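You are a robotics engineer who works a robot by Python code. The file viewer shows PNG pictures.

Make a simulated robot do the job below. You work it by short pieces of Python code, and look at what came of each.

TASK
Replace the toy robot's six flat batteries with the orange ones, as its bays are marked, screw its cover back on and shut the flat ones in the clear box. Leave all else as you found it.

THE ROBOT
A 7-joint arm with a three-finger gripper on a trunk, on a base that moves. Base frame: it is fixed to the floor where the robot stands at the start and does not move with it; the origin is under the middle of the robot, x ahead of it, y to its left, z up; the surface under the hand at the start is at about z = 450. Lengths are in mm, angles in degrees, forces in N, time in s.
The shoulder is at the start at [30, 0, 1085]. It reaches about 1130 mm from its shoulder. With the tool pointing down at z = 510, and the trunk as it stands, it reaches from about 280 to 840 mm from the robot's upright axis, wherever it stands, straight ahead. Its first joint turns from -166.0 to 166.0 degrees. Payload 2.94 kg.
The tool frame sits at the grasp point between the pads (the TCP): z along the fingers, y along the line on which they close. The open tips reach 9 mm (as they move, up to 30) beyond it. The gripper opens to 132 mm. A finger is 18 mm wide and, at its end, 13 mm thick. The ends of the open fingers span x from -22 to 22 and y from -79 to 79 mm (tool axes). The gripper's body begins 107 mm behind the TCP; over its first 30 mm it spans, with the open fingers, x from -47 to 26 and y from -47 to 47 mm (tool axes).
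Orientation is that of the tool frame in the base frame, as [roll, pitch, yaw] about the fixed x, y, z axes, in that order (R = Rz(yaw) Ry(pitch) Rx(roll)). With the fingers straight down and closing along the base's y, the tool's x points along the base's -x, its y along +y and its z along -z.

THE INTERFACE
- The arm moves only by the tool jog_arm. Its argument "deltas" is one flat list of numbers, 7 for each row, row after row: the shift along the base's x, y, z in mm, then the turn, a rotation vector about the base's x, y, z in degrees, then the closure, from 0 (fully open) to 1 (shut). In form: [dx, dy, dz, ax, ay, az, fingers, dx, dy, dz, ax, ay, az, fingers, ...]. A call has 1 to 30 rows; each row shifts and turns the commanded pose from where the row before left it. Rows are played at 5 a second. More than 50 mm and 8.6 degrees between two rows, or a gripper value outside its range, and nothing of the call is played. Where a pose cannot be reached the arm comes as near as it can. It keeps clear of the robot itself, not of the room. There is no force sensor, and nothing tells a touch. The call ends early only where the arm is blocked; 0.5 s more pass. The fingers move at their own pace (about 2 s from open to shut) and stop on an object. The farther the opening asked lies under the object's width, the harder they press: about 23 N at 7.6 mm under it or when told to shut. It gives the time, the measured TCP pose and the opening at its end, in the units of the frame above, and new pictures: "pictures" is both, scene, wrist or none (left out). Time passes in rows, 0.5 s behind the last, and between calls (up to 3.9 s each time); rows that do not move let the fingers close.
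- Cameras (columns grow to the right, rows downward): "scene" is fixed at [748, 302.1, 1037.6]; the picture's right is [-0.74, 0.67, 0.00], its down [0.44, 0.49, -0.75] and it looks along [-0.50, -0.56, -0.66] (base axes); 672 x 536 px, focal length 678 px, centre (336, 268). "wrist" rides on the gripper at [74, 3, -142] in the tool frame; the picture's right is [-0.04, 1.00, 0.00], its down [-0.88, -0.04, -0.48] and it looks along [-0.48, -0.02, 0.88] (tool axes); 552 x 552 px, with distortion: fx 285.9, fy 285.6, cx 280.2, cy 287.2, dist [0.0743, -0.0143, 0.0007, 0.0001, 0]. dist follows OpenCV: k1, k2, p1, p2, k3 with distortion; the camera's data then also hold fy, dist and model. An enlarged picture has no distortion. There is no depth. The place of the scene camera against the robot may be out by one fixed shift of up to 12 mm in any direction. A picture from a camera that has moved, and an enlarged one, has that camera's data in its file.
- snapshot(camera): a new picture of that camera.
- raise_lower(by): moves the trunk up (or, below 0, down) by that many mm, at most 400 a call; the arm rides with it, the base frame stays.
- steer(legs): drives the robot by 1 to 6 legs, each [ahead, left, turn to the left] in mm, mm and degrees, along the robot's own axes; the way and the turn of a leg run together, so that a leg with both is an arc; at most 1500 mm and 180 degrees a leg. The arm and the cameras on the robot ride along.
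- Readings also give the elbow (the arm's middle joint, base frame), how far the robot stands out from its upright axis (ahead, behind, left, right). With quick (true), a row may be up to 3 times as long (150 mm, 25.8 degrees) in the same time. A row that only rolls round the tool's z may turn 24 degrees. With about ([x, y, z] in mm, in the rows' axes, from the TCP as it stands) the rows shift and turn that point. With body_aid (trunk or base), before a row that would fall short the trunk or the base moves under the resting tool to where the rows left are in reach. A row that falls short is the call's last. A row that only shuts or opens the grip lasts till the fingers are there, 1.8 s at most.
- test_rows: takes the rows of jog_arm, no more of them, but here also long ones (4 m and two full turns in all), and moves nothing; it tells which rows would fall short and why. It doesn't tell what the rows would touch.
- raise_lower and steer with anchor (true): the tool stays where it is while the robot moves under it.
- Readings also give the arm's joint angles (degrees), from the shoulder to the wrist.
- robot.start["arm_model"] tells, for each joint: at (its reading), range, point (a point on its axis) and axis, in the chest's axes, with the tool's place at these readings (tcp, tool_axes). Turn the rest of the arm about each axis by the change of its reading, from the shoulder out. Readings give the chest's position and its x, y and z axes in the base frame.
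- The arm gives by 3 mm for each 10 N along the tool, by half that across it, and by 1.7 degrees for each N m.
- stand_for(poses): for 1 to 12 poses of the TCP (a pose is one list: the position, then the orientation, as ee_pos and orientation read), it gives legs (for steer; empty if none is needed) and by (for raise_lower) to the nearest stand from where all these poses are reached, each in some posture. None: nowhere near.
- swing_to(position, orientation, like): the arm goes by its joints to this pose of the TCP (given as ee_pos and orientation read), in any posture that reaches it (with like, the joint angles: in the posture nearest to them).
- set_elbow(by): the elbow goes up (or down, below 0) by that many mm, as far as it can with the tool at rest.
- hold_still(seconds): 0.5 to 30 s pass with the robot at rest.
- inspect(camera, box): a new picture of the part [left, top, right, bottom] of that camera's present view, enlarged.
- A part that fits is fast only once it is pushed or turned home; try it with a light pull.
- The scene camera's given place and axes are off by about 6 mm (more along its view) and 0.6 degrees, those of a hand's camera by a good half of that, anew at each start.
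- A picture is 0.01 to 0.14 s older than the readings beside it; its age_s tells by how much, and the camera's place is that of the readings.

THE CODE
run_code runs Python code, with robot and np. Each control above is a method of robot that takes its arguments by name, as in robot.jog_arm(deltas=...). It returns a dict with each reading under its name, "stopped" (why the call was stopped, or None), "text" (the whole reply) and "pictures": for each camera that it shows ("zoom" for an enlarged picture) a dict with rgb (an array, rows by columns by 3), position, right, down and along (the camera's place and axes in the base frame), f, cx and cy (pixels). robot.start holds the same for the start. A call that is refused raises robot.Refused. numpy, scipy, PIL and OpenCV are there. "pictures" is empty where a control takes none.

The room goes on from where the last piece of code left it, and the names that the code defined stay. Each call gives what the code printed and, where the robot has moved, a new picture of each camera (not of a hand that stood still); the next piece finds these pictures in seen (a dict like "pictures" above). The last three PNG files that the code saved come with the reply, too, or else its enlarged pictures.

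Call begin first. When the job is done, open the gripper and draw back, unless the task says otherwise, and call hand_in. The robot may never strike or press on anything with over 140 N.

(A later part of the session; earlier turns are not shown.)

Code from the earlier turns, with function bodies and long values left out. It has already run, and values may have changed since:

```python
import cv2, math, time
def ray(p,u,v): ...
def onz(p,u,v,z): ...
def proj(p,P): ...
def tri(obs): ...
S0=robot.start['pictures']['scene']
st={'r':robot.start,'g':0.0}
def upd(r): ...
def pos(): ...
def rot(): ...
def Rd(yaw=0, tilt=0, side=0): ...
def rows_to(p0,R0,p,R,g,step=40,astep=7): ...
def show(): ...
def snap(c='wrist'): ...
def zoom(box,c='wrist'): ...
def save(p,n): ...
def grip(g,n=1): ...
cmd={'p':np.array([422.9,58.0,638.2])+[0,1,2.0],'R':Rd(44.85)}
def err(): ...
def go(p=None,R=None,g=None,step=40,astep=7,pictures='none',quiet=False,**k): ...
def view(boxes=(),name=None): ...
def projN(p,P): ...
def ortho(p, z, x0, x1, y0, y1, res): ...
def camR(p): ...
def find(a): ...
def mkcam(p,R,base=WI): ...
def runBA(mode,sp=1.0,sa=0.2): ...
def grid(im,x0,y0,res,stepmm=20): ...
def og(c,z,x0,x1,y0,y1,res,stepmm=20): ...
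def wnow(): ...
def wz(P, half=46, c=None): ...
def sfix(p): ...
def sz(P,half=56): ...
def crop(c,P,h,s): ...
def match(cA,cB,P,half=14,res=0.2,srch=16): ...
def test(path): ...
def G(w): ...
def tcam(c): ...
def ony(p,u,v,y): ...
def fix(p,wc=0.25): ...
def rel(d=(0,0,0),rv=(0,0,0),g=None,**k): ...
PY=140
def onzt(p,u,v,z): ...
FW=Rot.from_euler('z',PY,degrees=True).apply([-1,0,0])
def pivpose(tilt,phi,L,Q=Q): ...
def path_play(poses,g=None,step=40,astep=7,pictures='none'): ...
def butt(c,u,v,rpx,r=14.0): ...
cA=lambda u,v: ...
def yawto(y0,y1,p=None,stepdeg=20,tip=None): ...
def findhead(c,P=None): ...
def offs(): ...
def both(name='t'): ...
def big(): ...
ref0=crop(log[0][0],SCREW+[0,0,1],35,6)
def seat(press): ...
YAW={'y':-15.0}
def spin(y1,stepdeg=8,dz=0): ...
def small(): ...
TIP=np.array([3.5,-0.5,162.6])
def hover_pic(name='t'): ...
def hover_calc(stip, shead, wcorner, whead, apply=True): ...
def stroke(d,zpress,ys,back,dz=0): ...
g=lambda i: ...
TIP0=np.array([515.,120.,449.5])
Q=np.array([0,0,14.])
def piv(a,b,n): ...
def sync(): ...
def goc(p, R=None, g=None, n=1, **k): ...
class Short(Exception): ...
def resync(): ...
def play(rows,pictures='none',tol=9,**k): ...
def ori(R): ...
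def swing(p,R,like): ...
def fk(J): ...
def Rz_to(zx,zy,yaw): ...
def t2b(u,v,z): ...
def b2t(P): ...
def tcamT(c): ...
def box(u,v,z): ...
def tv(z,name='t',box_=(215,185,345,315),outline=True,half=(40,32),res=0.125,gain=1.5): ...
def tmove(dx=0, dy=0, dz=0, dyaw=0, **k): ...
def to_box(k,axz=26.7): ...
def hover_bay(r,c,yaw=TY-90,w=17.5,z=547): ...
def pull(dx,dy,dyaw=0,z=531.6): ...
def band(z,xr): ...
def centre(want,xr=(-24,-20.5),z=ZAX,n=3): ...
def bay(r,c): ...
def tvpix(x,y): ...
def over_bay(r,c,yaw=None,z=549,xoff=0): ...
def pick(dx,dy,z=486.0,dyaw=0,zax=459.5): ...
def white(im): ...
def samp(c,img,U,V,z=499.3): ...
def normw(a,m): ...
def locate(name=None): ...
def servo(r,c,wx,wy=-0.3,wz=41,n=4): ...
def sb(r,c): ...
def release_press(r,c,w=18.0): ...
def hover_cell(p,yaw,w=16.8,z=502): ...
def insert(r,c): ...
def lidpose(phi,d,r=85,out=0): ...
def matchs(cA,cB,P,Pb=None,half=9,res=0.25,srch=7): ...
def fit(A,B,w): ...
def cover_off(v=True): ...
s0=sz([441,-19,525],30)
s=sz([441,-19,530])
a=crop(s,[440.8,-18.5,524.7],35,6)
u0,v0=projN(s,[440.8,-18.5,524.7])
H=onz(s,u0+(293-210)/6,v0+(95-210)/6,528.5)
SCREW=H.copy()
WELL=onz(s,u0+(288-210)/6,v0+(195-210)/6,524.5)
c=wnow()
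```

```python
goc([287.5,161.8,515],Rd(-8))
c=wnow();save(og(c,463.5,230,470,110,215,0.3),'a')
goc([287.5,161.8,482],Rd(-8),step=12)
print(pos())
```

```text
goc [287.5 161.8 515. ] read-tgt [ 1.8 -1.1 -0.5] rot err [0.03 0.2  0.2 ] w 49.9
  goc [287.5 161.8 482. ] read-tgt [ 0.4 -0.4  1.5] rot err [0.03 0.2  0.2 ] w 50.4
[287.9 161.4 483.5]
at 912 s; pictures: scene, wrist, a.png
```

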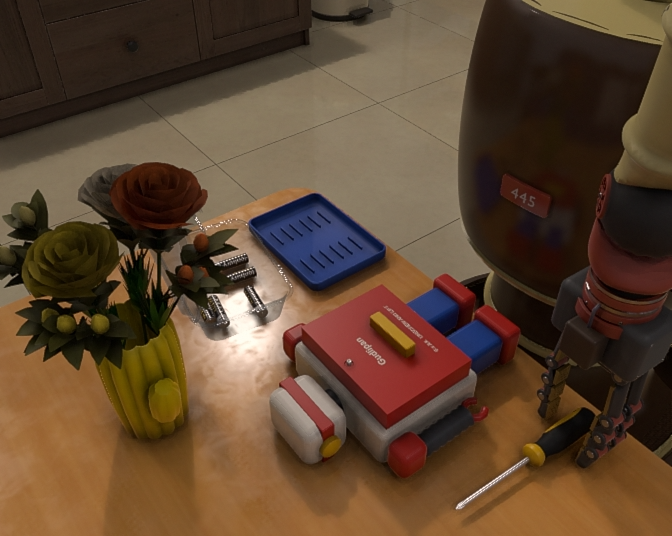

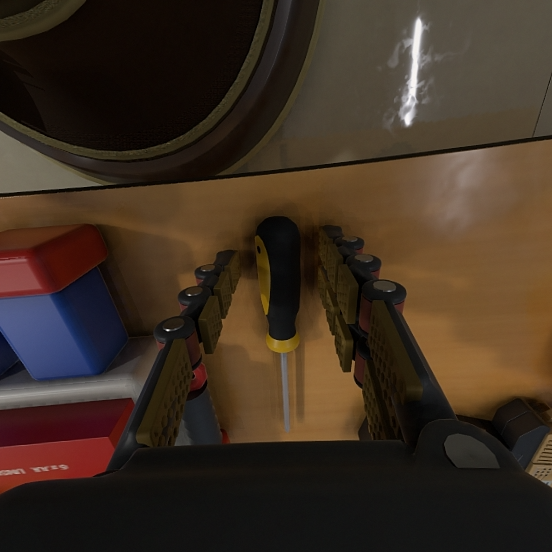

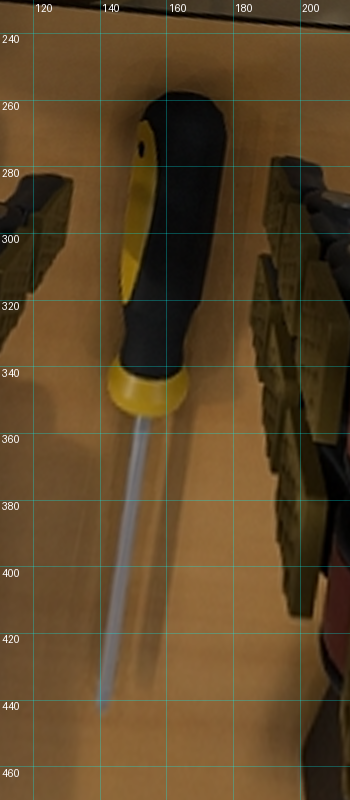

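```python
rel([0,0,-1],quiet=True)
DRV={'cp':cmd['p'].copy(),'cR':cmd['R'],'mp':pos().copy(),'scene':sfix(snap('scene'))}
print(grip(1.0,2),pos())
upd(robot.hold_still(seconds=0.5));print(st['r']['grip_width'])
rel([0,0,60],step=15)
s=sz([350,155,520],110);save(s,'a')
```

```text
28.1 [288.5 161.6 481.8]
28.1
  at [286.38 161.4  540.36] err [1.12 0.1  1.34] [ 0.2  -0.03  0.2 ] w 28.1
at 916 s; pictures: scene, wrist, a.png
```

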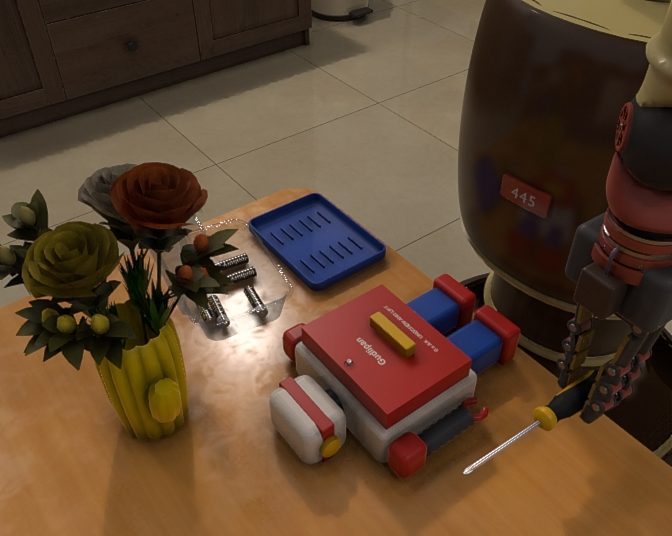

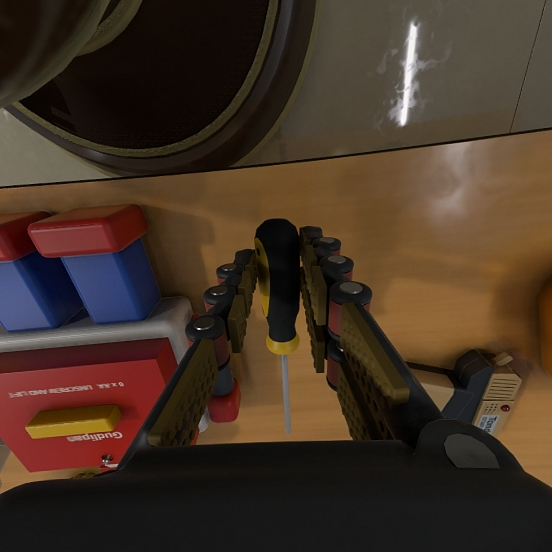

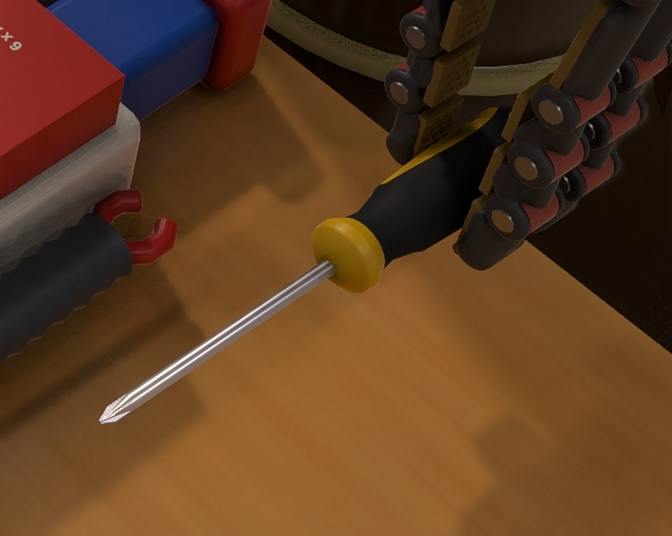

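```python
Q=np.array([0,0,18.5])
P=[([330,160,620],Rd(-8)),([440,150,670],Rd(70)),([500,125,680],Rd(140)),([505,128,660],Rd(140,88))]
P2=[pivpose(*a,Q) for a in [(88,-2,157),(70,6,152),(45,11,150),(26,12,146.5),(12,12,142)]]
for p,R in P2: print(p)
test(P+P2)
```

```text
[505.03 128.36 607.05]
[489.51 141.39 606.99]
[483.05 146.81 609.83]
[485.45 144.79 609.43]
[489.44 141.45 606.49]
12 every row is in reach
at 916 s; pictures: scene, wrist
```

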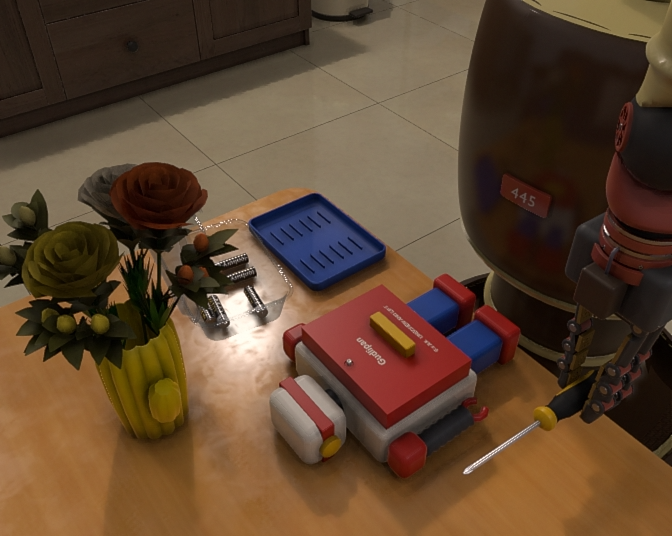

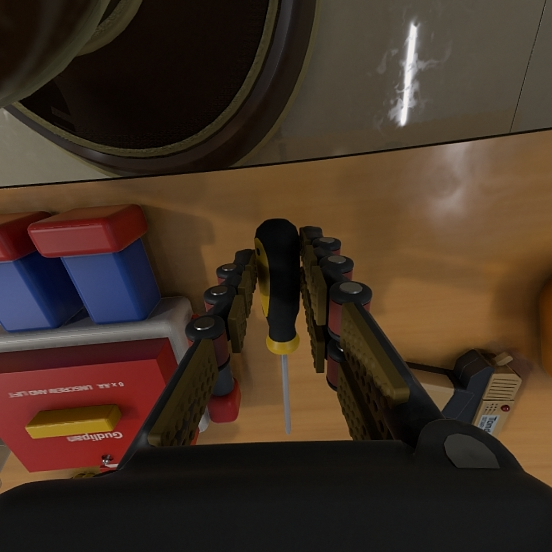

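```python
for p,R in P: go(p,R)
print(st['r']['text'])
```

```text
at [330. 160. 620.] err [0.5 0.6 2.4] [ 0.3  -0.04  0.2 ] w 28.1
  at [440. 150. 670.] err [1.7 0.7 1.6] [-0.12  0.26  0.5 ] w 28.1
  at [500. 125. 680.] err [1.5 0.5 2.1] [-0.5   0.03  0.3 ] w 28.1
  at [505. 128. 660.] err [1.6 1.3 2.8] [-0.26 -0.17 -0.1 ] w 28.1
time_s: 927.2
ee_pos: [506.6, 129.3, 662.8]
orientation: [177.0, -88.3, -37.1]
grip_width: 28.1
joint angles: [-48.0, 48.6, 46.9, 88.3, -92.1, 88.5, 3.9]
elbow: [290.9, 286.6, 1087.7]
joints allow a turn about the tool's z of: [180.0, -180.0]
trunk travel left (down, up): [-97.0, 443.0]
robot x, y, heading: [-1.8, -1.7, -0.0]
stands out: [546.0, 270.0, 388.0, 270.0]
chest position: [4.6, 3.4, 1002.7]
chest axes: [[1.0, 0.0, -0.0041], [0.0, 1.0, -0.0041], [0.0041, 0.0041, 1.0]]
at 927 s; pictures: scene, wrist
```

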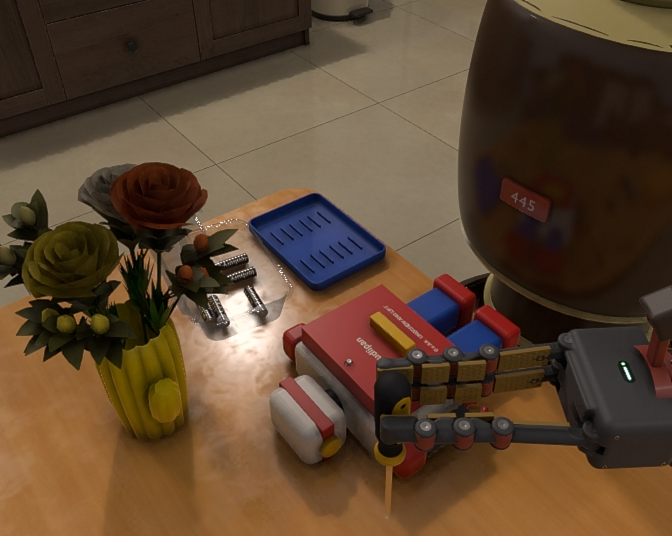

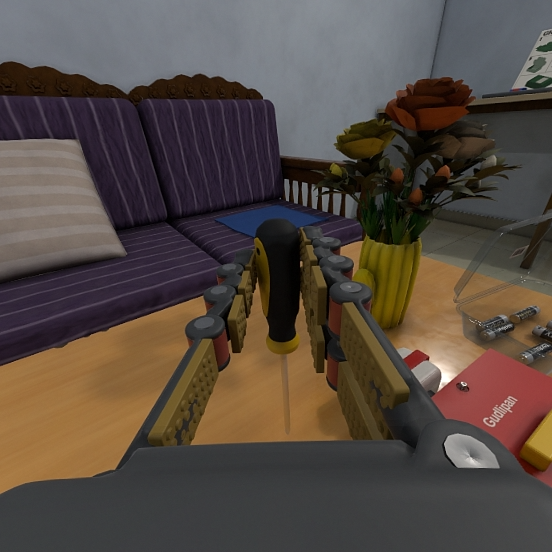

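```python
tp=pos()+rot().apply([-157,0,18.5]);print(tp)
s=sz(tp,30);c=wz(tp,30)
print(projN(sfix(S0),TIP0))
save(np.hstack([crop(s,tp,140,2),crop(c,tp,140,2)]),'a');st['sc']=(s,c,tp)
```

```text
[517.03 120.2  505.32]
[387.6  544.67]
at 927 s; pictures: a.png
```

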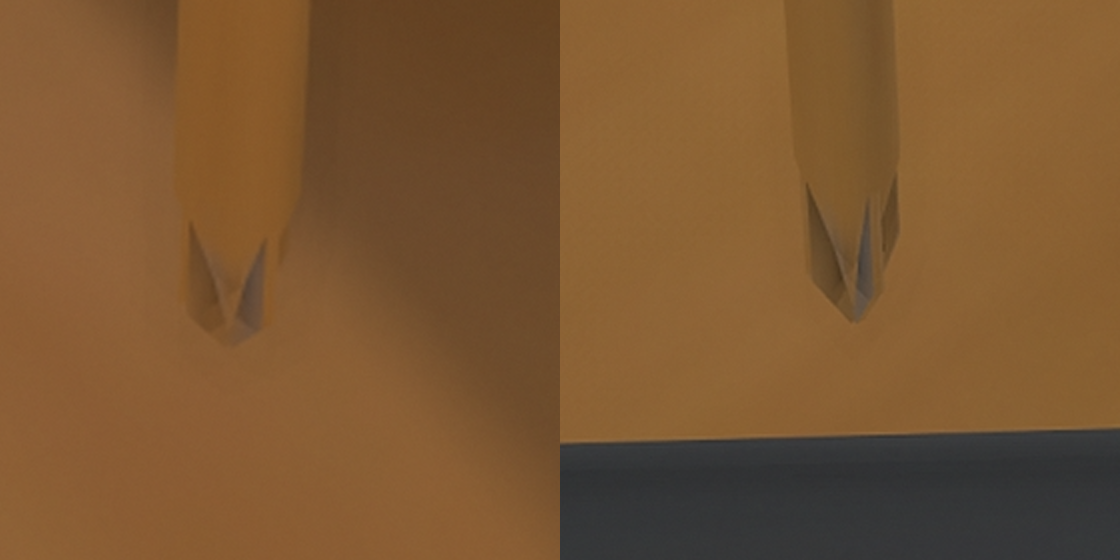

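```python
us,vs=projN(s,tp);uc,vc=projN(c,tp)
X,res=tri([(s,us+(232-280)/2,vs+(345-280)/2),(c,uc+(857-840)/2,vc+(322-280)/2)])
print(X,res,c['tR'].inv().apply(X-c['tp']),c['tp'],cmd['p'])
```

```text
[517.88 118.74 499.51] [0.11, 0.11] [-161.14    0.1    19.91] [506.78 128.71 661.19] [505. 128. 660.]
at 927 s; pictures: none, as the robot has not moved
```

```python
go([505,128,620],step=15)
for z in [614,611,609,607.5]:
    go([505,128,z],step=3)
    upd(robot.hold_still(seconds=0.5));print('   ',pos(),err())
tp=pos()+rot().apply([-161,0,19.9]);print(tp)
c=wz(tp,30);save(c,'a')
```

```text
at [505. 128. 620.] err [ 1.2 -0.   1.6] [-0.32 -0.01 -0.2 ] w 28.1
  at [505. 128. 614.] err [0.8 0.5 3.9] [-0.42 -0.07 -0.1 ] w 28.1
    [505.9 128.6 618. ] (array([0.9, 0.6, 4. ]), array([-0.39, -0.09,  0.  ]))
  at [505. 128. 611.] err [ 1.5 -0.2  2.1] [-0.41 -0.08 -0.2 ] w 28.1
    [506.6 127.8 613.2] (array([ 1.6, -0.2,  2.2]), array([-0.4 , -0.08, -0.2 ]))
  at [505. 128. 609.] err [1.7 0.3 2.5] [-0.4  -0.08 -0.2 ] w 28.1
    [506.7 128.2 611.6] (array([1.7, 0.2, 2.6]), array([-0.39, -0.08, -0.3 ]))
  at [505.  128.  607.5] err [ 2.4 -1.3  2. ] [-0.4  -0.08 -0.2 ] w 28.1
    [507.4 126.8 609.5] (array([ 2.4, -1.2,  2. ]), array([-0.48, -0.15, -0.3 ]))
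[518.69 116.21 448.02]
at 933 s; pictures: scene, wrist, a.png
```

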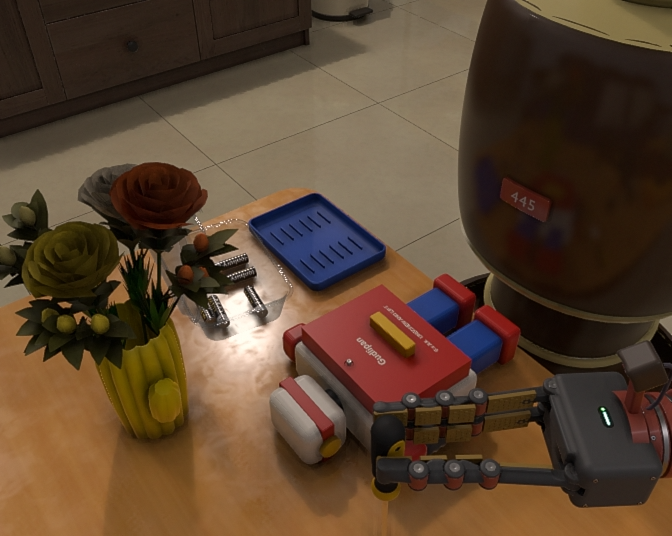

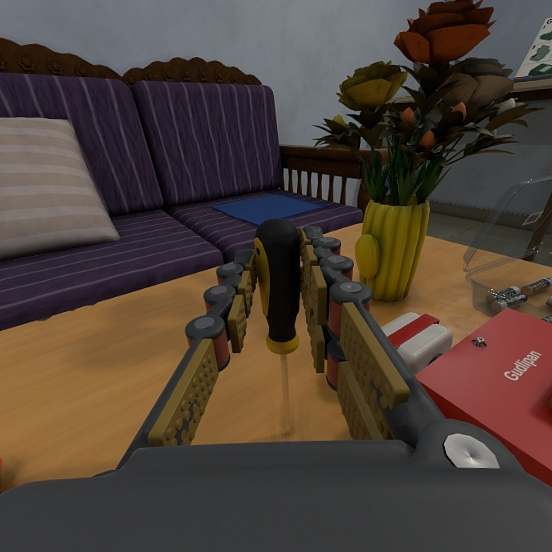

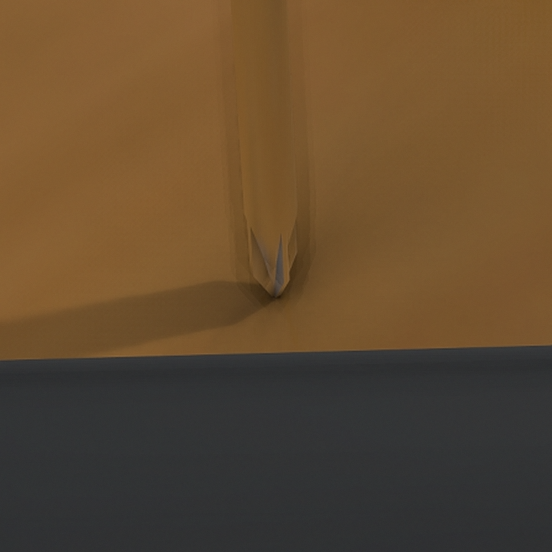

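```python
print(grip(G(24.7),1));upd(robot.hold_still(seconds=0.5));print(st['r']['grip_width'])
c1=wnow()
piv((88,-2,157),(88,-2,154.5),2)
piv((88,-2,154.5),(70,6,152),6)
c2=wnow();save(np.hstack([c1['rgb'],c2['rgb']]),'a')
```

```text
28.1
28.1
  at [504.97 128.42 604.55] err [ 3.13 -0.22  5.35] [-0.87 -0.41 -0.19] w 28.4
  at [489.51 141.39 606.99] err [ 1.89 -0.09  3.11] [-0.53 -0.21 -0.05] w 27.8
at 936 s; pictures: scene, wrist, a.png
```

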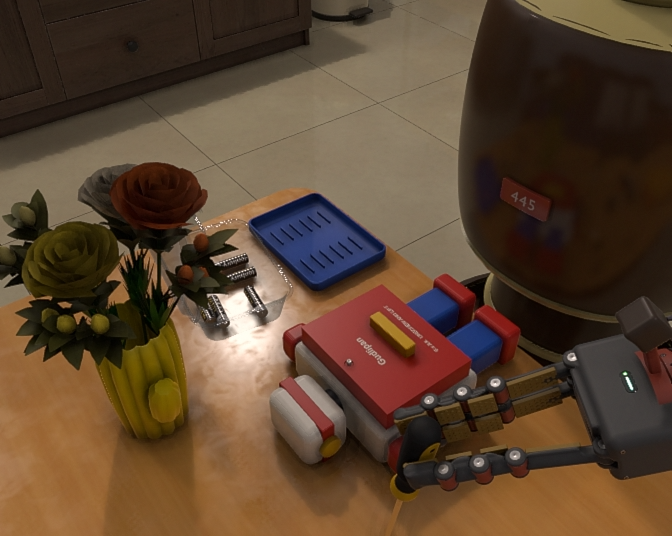

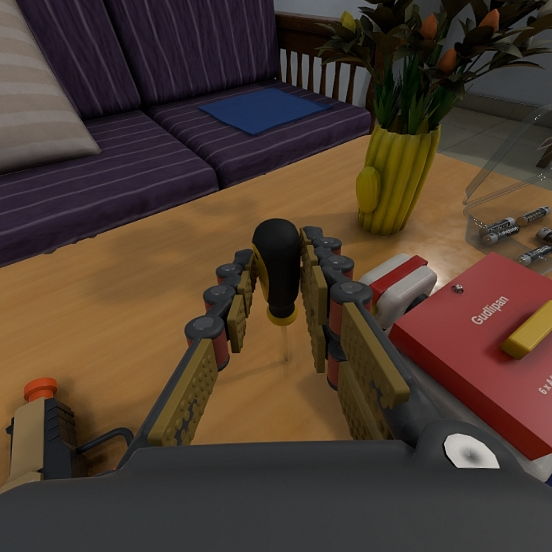

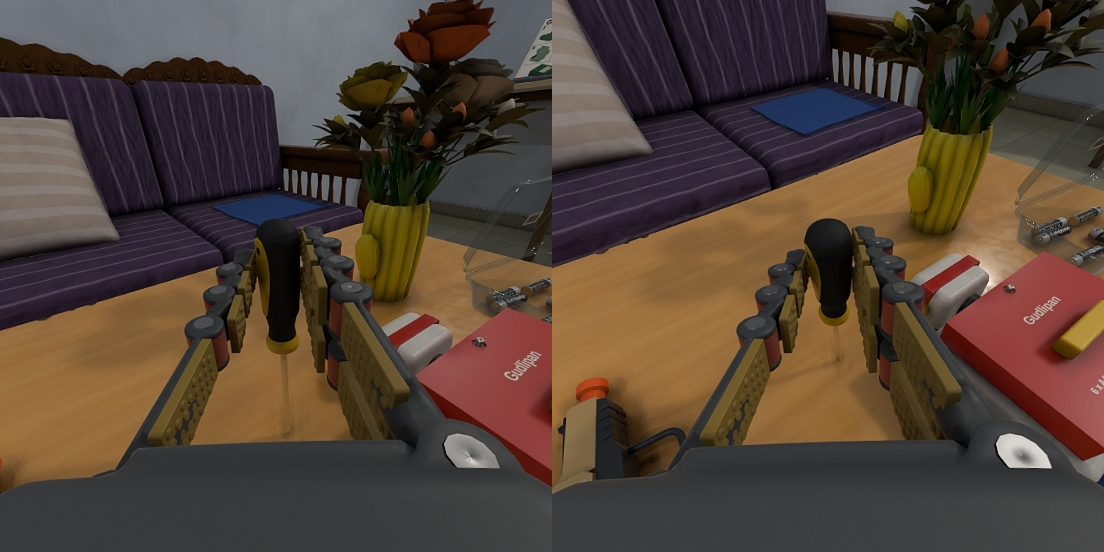

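```python
piv((70,6,152),(45,11,150),7)
c1=wnow();s1=snap('scene')
piv((45,11,150),(26,12,146.5),6)
c2=wnow();save(np.hstack([c1['rgb'],c2['rgb']]),'a')
```

```text
at [483.05 146.81 609.83] err [ 2.25 -0.21  2.37] [-0.42 -0.17  0.19] w 27.8
  at [485.45 144.79 609.43] err [1.35 0.21 3.07] [-0.33 -0.12  0.21] w 27.6
at 940 s; pictures: scene, wrist, a.png
```

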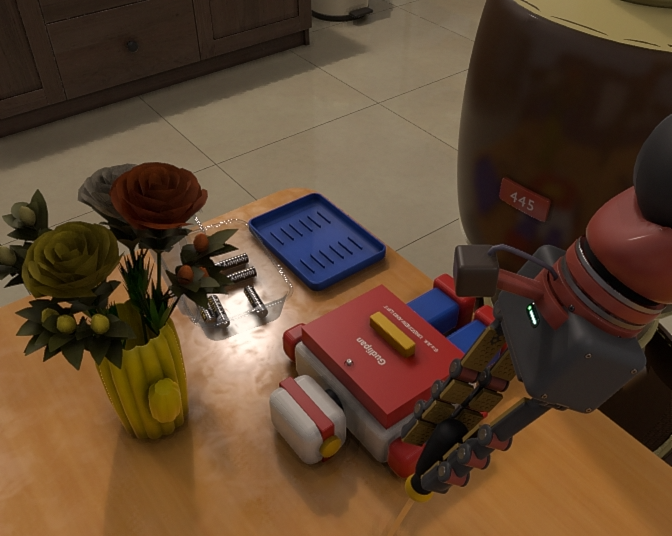

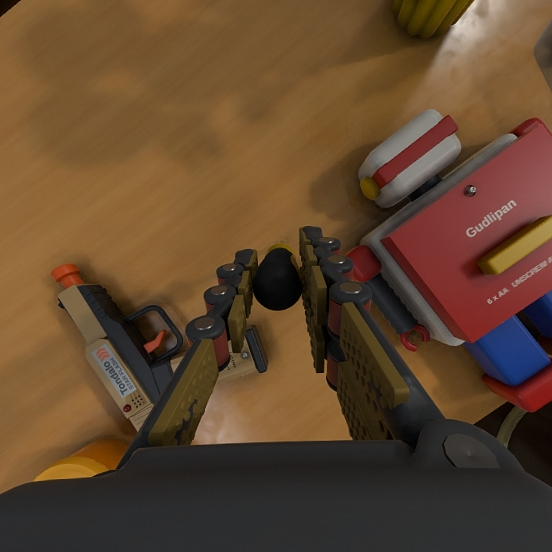

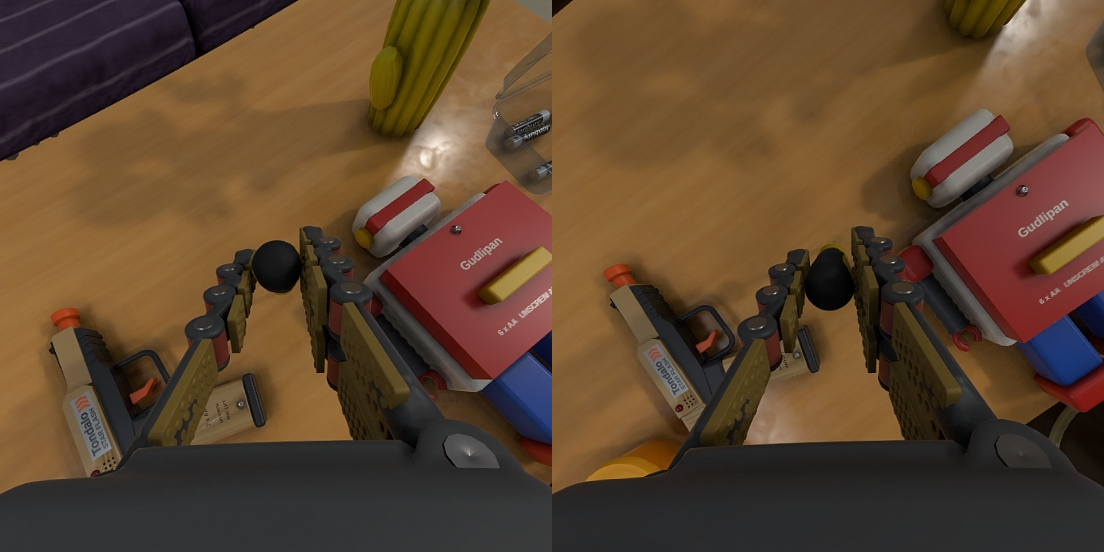

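```python
piv((26,12,146.5),(12,12,142),5)
c=fix(zoom([220,160,340,320]));s=sz([500,130,560],70)
save(np.hstack([cv2.resize(c['rgb'],(int(c['rgb'].shape[1]*536/c['rgb'].shape[0]),536)),s['rgb']]),'a')
```

```text
at [489.44 141.45 606.49] err [ 2.96 -0.25  5.51] [-0.42 -0.04  0.34] w 26.9
at 941 s; pictures: scene, wrist, a.png
```

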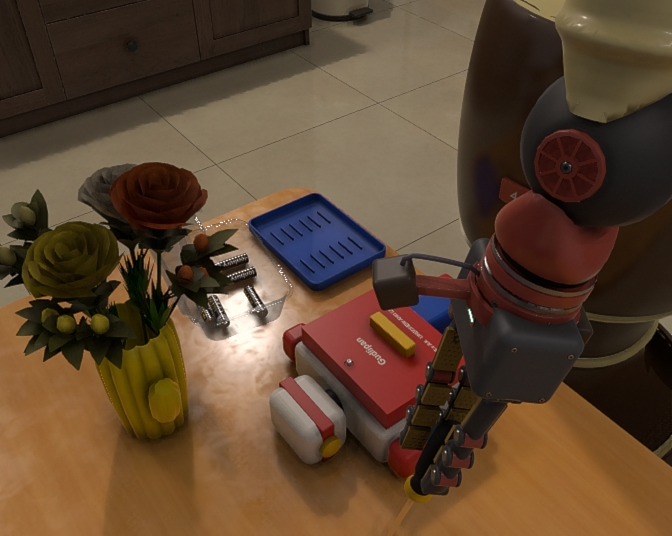

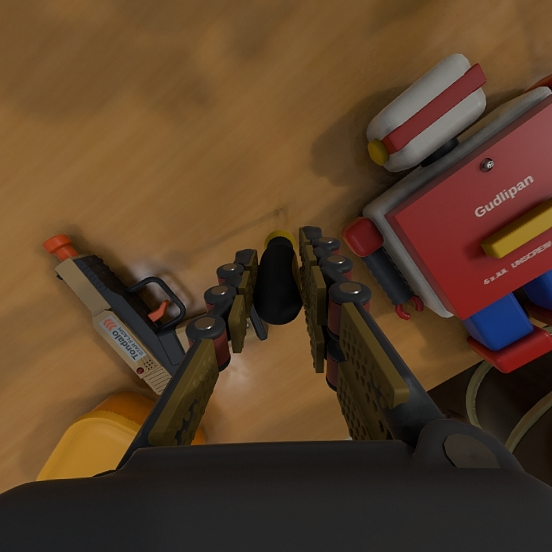

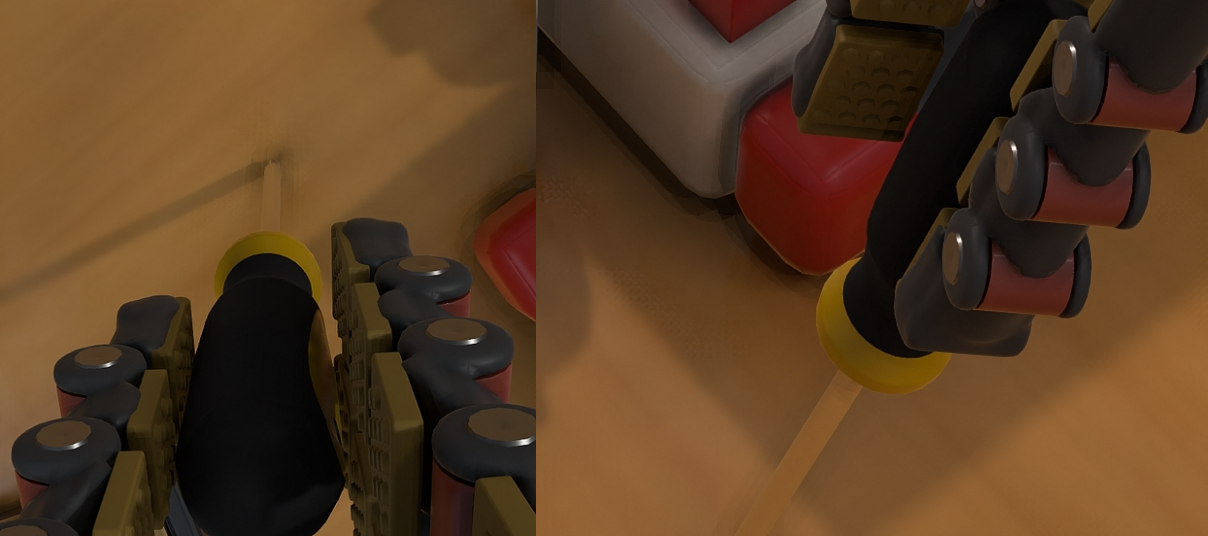

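```python
print(grip(1.0,2));upd(robot.hold_still(seconds=0.5));print(st['r']['grip_width'],err())
rel([0,0,8],step=4)
go([490,120,700],Rd(140))
upd(robot.hold_still(seconds=0.7))
tp=pos()+rot().apply([0,0,163]);print(tp)
s=sz(tp,30);c=wz(tp,30)
save(np.hstack([crop(s,tp,140,2),cv2.convertScaleAbs(crop(c,tp,140,2),alpha=1.4)]),'a')
```

```text
26.9
26.9 (array([ 2.36, -0.15,  4.11]), array([-0.28, -0.03,  0.36]))
  at [489.44 141.45 614.49] err [ 1.56 -0.85  2.41] [-0.36  0.17  0.32] w 26.9
  at [490. 120. 700.] err [ 1.2 -2.4  1.4] [-0.22  0.05  0.2 ] w 26.9
[491.69 116.72 538.  ]
at 946 s; pictures: scene, wrist, a.png
```

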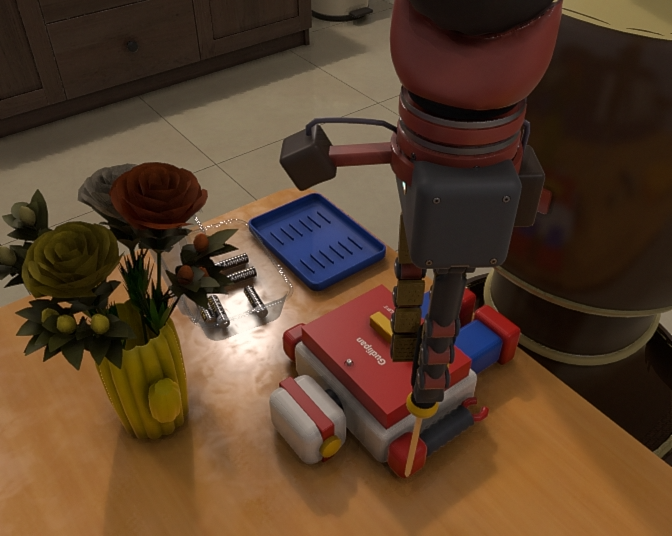

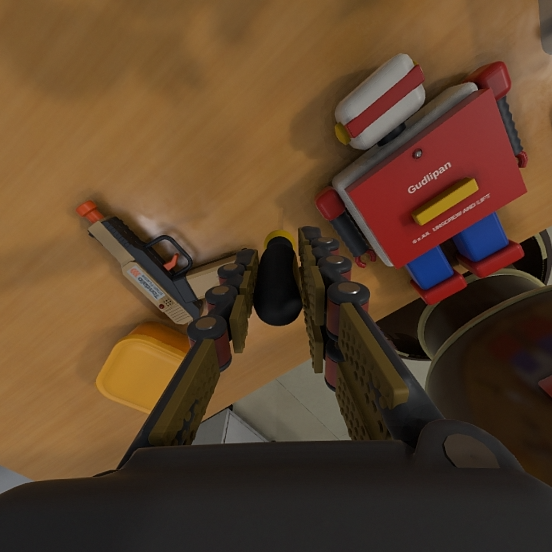

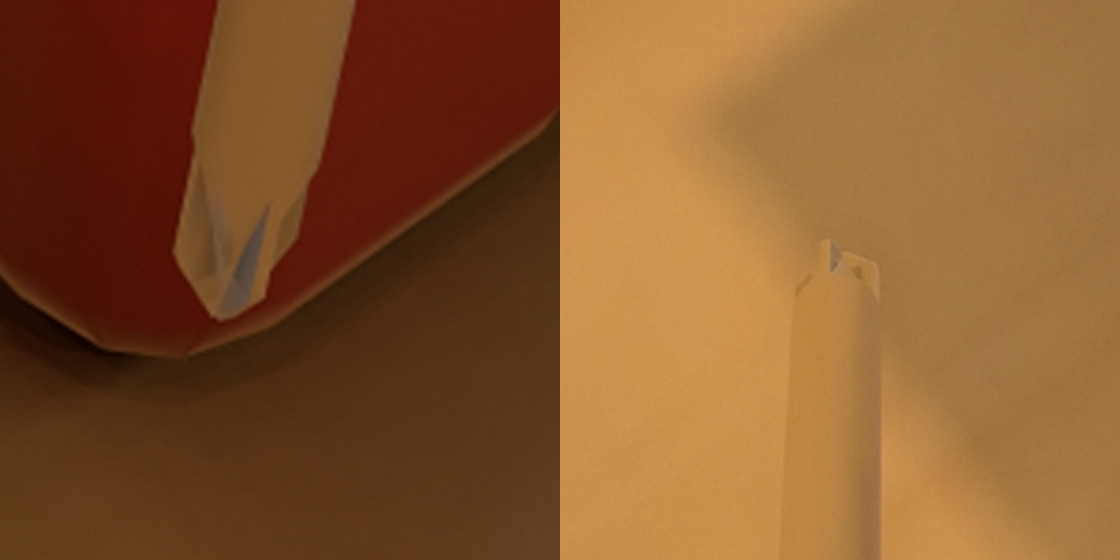

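```python
us,vs=projN(s,tp);uc,vc=projN(c,tp)
X,res=tri([(s,us+(220-280)/2,vs+(318-280)/2),(c,uc+(838-840)/2,vc+(260-280)/2)])
T_=c['tR'].inv().apply(X-c['tp'])
print(X,res,T_,c['tp'],cmd['p'])
print(st['r']['text'])
```

```text
[492.93 115.92 536.06] [0.75, 0.75] [  3.67   0.97 165.14] [490.98 119.94 701.18] [490. 120. 700.]
time_s: 945.7
ee_pos: [491.4, 117.7, 701.0]
orientation: [179.8, -0.3, -39.6]
grip_width: 26.9
joint angles: [-14.5, 39.6, -6.6, 128.1, -0.8, 18.8, -125.0]
elbow: [319.5, 76.1, 1351.2]
trunk travel left (down, up): [-74.0, 466.0]
robot x, y, heading: [-1.8, -1.7, -0.0]
stands out: [570.0, 270.0, 270.0, 270.0]
chest position: [4.7, 1.8, 1010.4]
chest axes: [[1.0, 0.0, -0.0047], [0.0, 1.0, -0.002], [0.0047, 0.002, 1.0]]
at 946 s; pictures: none, as the robot has not moved
```

```python
for z in (163,164,165): print(onz(tcam(c),uc+(838-840)/2,vc+(260-280)/2,z))
TIP=onz(tcam(c),uc+(838-840)/2,vc+(260-280)/2,164.5)
def hov(y,gap=10): 
    R=Rd(y);return SCREW+[0,0,gap]-R.apply(TIP),R
test([hov(165,15)]+[hov(y,0) for y in range(165,-166,-55)])
print(robot.start['arm_model'])
```

```text
[  3.39   1.1  163.  ]
[  3.17   1.08 164.  ]
[  2.94   1.07 165.  ]
8 every row is in reach
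{'at': [48.03, 24.2, 40.2, 93.36, 0.12, 22.1, -48.14], 'range': [[-164.0, 164.0], [-84.0, 118.0], [-26.0, 95.0], [2.0, 147.0], [-164.0, 164.0], [-115.0, 115.0], [-172.0, 172.0]], 'point': [[26.9, 2.1, -176.8], [26.3, 2.5, 1.2], [86.9, -65.2, 205.5], [233.6, -228.3, 265.5], [293.1, -294.3, 159.3], [365.1, -373.9, -100.1], [365.5, -374.2, -170.1]], 'axis': [[0.0034, -0.0023, -1.0], [0.7434, 0.6688, 0.001], [0.7434, 0.6688, 0.001], [0.7434, 0.6688, 0.001], [0.2563, -0.2835, -0.9241], [0.7448, 0.6673, 0.0018], [0.0057, -0.0037, -1.0]], 'slides': [False, False, False, False, False, False, False], 'tcp': [366.6, -374.9, -368.1], 'tool_axes': [[-1.0, 0.0, -0.0057], [0.0, 1.0, -0.0037], [0.0057, -0.0037, -1.0]]}
at 946 s; pictures: scene, wrist
```

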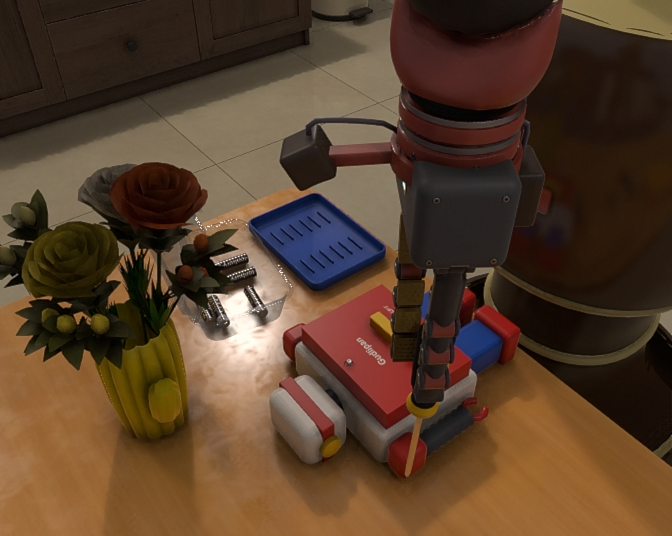

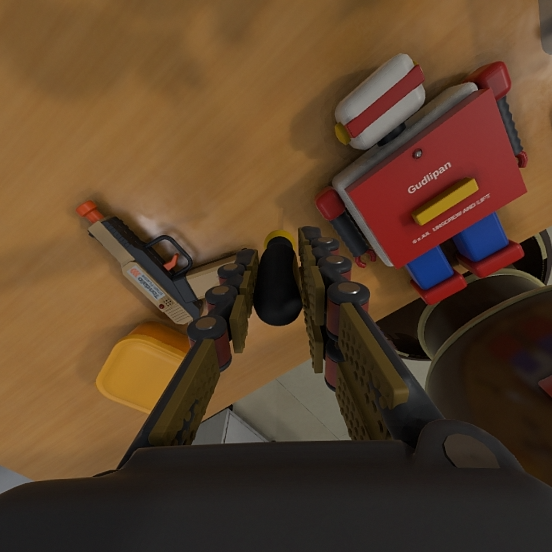

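```python
rel([0,0,15],quiet=True)
go(*hov(165,25));YAW['y']=165
go(*hov(165,8),step=8)
hover_pic();print(st['r']['text'])
```

```text
at [435.72 -15.88 718.  ] err [0.18 0.68 1.2 ] [-0.39 -0.31  0.2 ] w 26.9
  at [435.72 -15.88 701.  ] err [ 1.18 -0.52  1.4 ] [-0.39 -0.31  0.1 ] w 26.9
time_s: 949.9
ee_pos: [436.8, -16.2, 702.6]
orientation: [179.7, -0.4, -14.9]
grip_width: 26.9
joint angles: [2.2, 35.2, -1.5, 136.1, -2.0, 9.8, -165.3]
elbow: [314.7, -8.9, 1373.9]
trunk travel left (down, up): [-91.0, 449.0]
robot x, y, heading: [-1.8, -1.7, -0.0]
stands out: [531.0, 270.0, 270.0, 270.0]
chest position: [4.6, 1.5, 1027.2]
chest axes: [[1.0, 0.0, -0.0044], [0.0, 1.0, -0.0007], [0.0044, 0.0007, 1.0]]
at 950 s; pictures: scene, wrist, t.png
```

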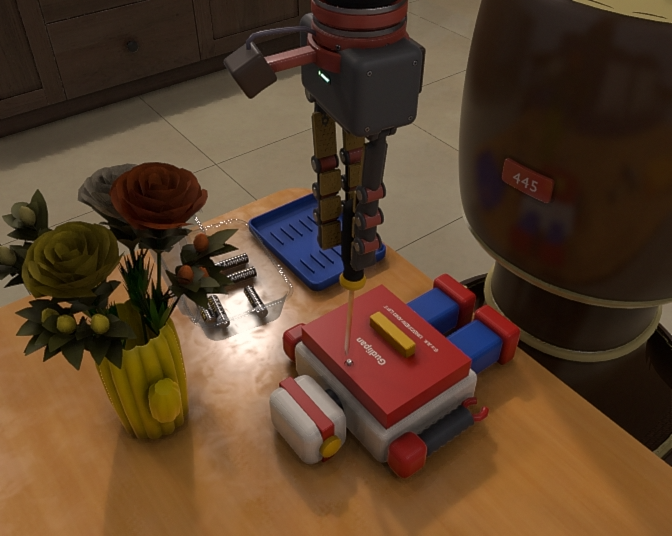

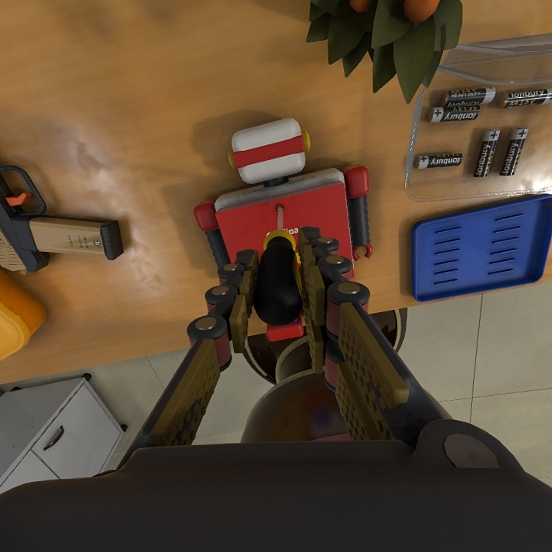

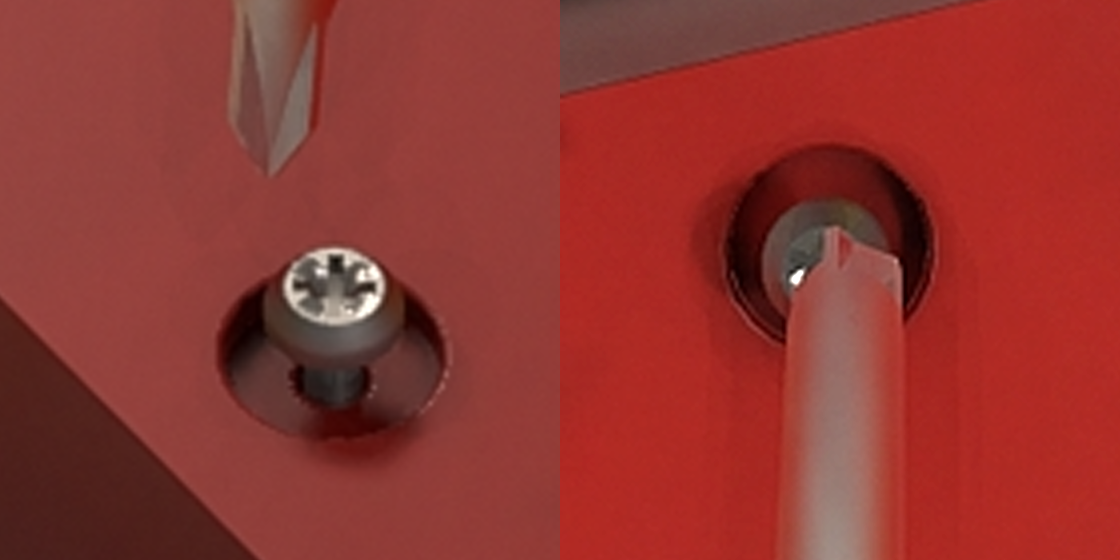

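```python
d=hover_calc((270,177),(334,286),(845,227),(828,271))
rel([-d[0],-d[1],0],step=5)
hover_pic()
```

```text
tip-head [ 2.26 -1.52  7.51] res [ 0.71 -0.23 -0.15  0.76] TIP [  3.19   0.76 164.5 ]
  at [433.46 -14.36 701.  ] err [ 1.44 -0.24  1.8 ] [-0.39 -0.31  0.1 ] w 26.9
at 951 s; pictures: scene, wrist, t.png
```

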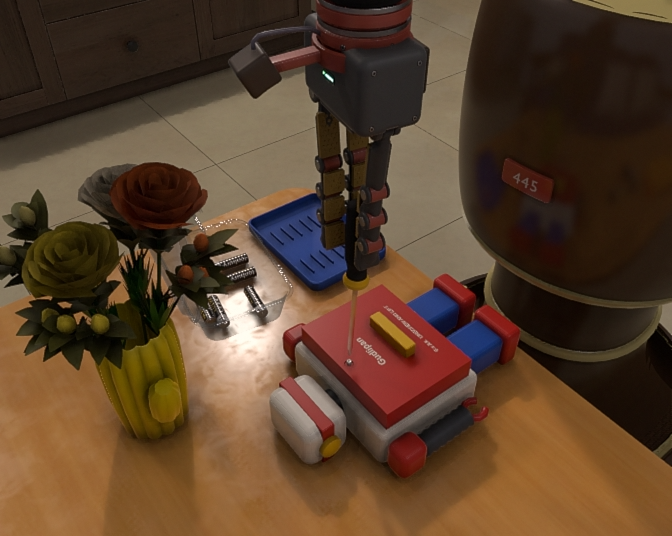

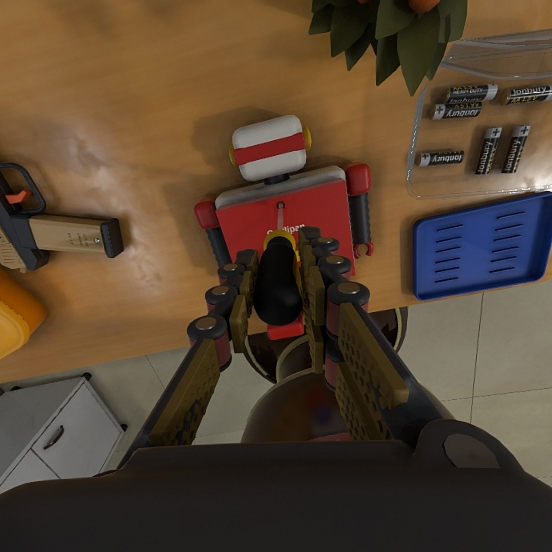

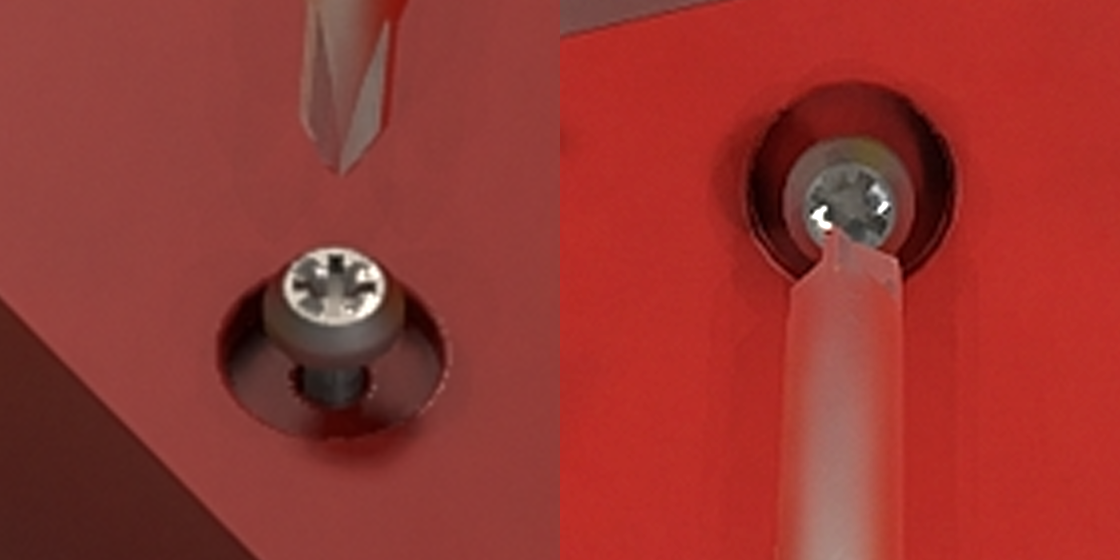

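```python
d=hover_calc((340,176),(334,286),(845,228),(850,208))
ztop=cmd['p'][2]-d[2];print('ztop',ztop)
rel([-d[0],-d[1],-(d[2]-2.5)],step=5,quiet=True);upd(robot.hold_still(seconds=0.6));i0=small()
go([*cmd['p'][:2],ztop-1],step=2);upd(robot.hold_still(seconds=0.5));i1=small()
go([*cmd['p'][:2],ztop-3.5],step=2);upd(robot.hold_still(seconds=0.5));i2=small()
save(np.hstack([i0,i1,i2]),'t2')
```

```text
tip-head [-0.18  0.28  7.27] res [ 0.99 -0.3  -0.22  1.04] TIP [  3.14   0.75 164.5 ]
ztop 693.734532682013
  at [433.63 -14.64 692.73] err [ 0.27 -0.86  1.67] [-0.39 -0.31  0.1 ] w 26.9
  at [433.63 -14.64 690.23] err [0.97 0.44 1.87] [-0.39 -0.31  0.1 ] w 26.9
at 955 s; pictures: scene, wrist, t2.png
```

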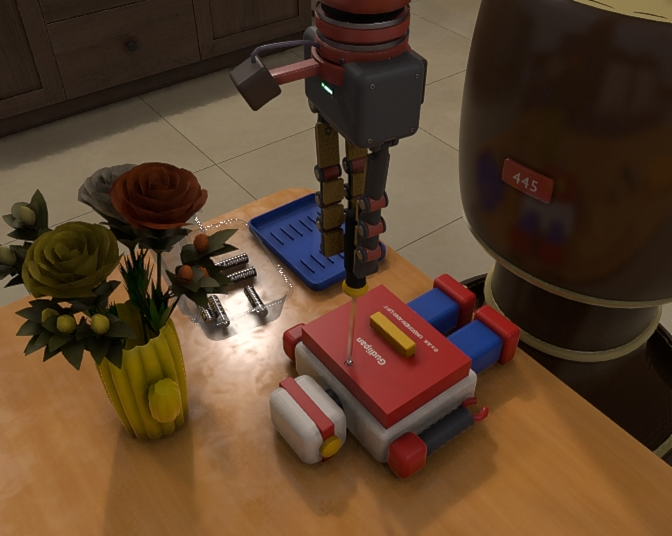

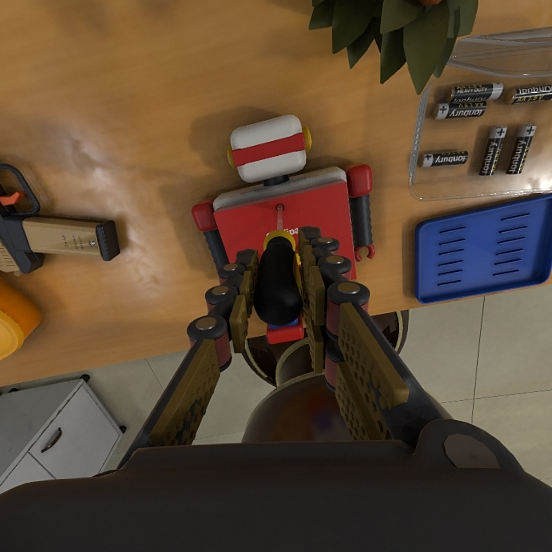

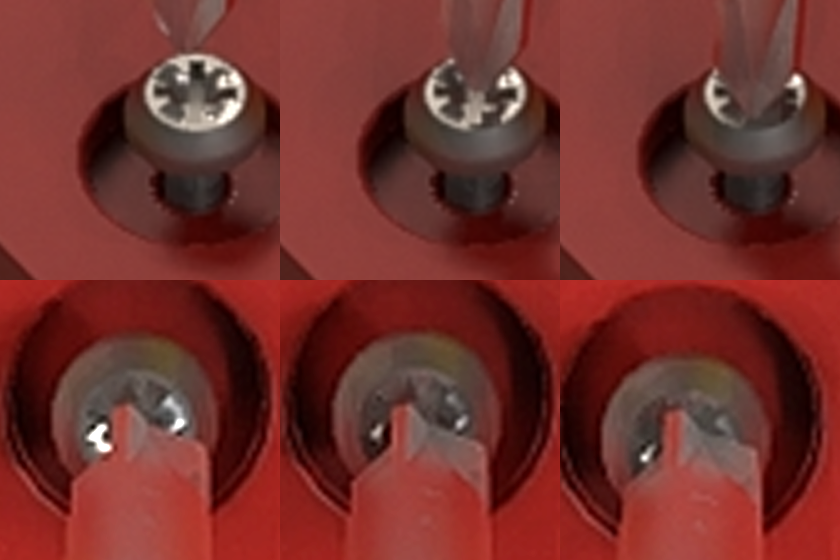

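```python
def small():
    s=sz([441,-19,530]);c=fix(zoom([232,165,324,257]))
    u,v=projN(tcam(c),TIP);M=np.array([[5,0,140-u*5],[0,5,160-v*5]],float)
    return np.vstack([crop(s,[438.5,-17.6,526.5],35,4),cv2.convertScaleAbs(cv2.warpAffine(c['rgb'],M,(280,280),flags=cv2.INTER_CUBIC),alpha=1.5)])
go([*cmd['p'][:2],ztop-6],step=2);ims=[small()]
for y1 in [145,125,90]:
    spin(y1);ims.append(small())
save(np.hstack(ims),'t2')
```

```text
at [433.63 -14.64 687.73] err [1.47 0.14 4.37] [-0.46 -0.19  0.1 ] w 26.9
  at [434.33 -13.76 687.73] err [1.37 0.06 4.87] [-0.66  0.1   0.4 ] w 26.9
  at [435.29 -13.17 687.73] err [1.21 1.07 4.77] [-0.3  -0.09  0.4 ] w 26.9
  at [437.23 -13.04 687.73] err [ 2.37 -0.36  4.27] [-0.1  0.1  0.4] w 26.9
at 959 s; pictures: scene, wrist, t2.png
```

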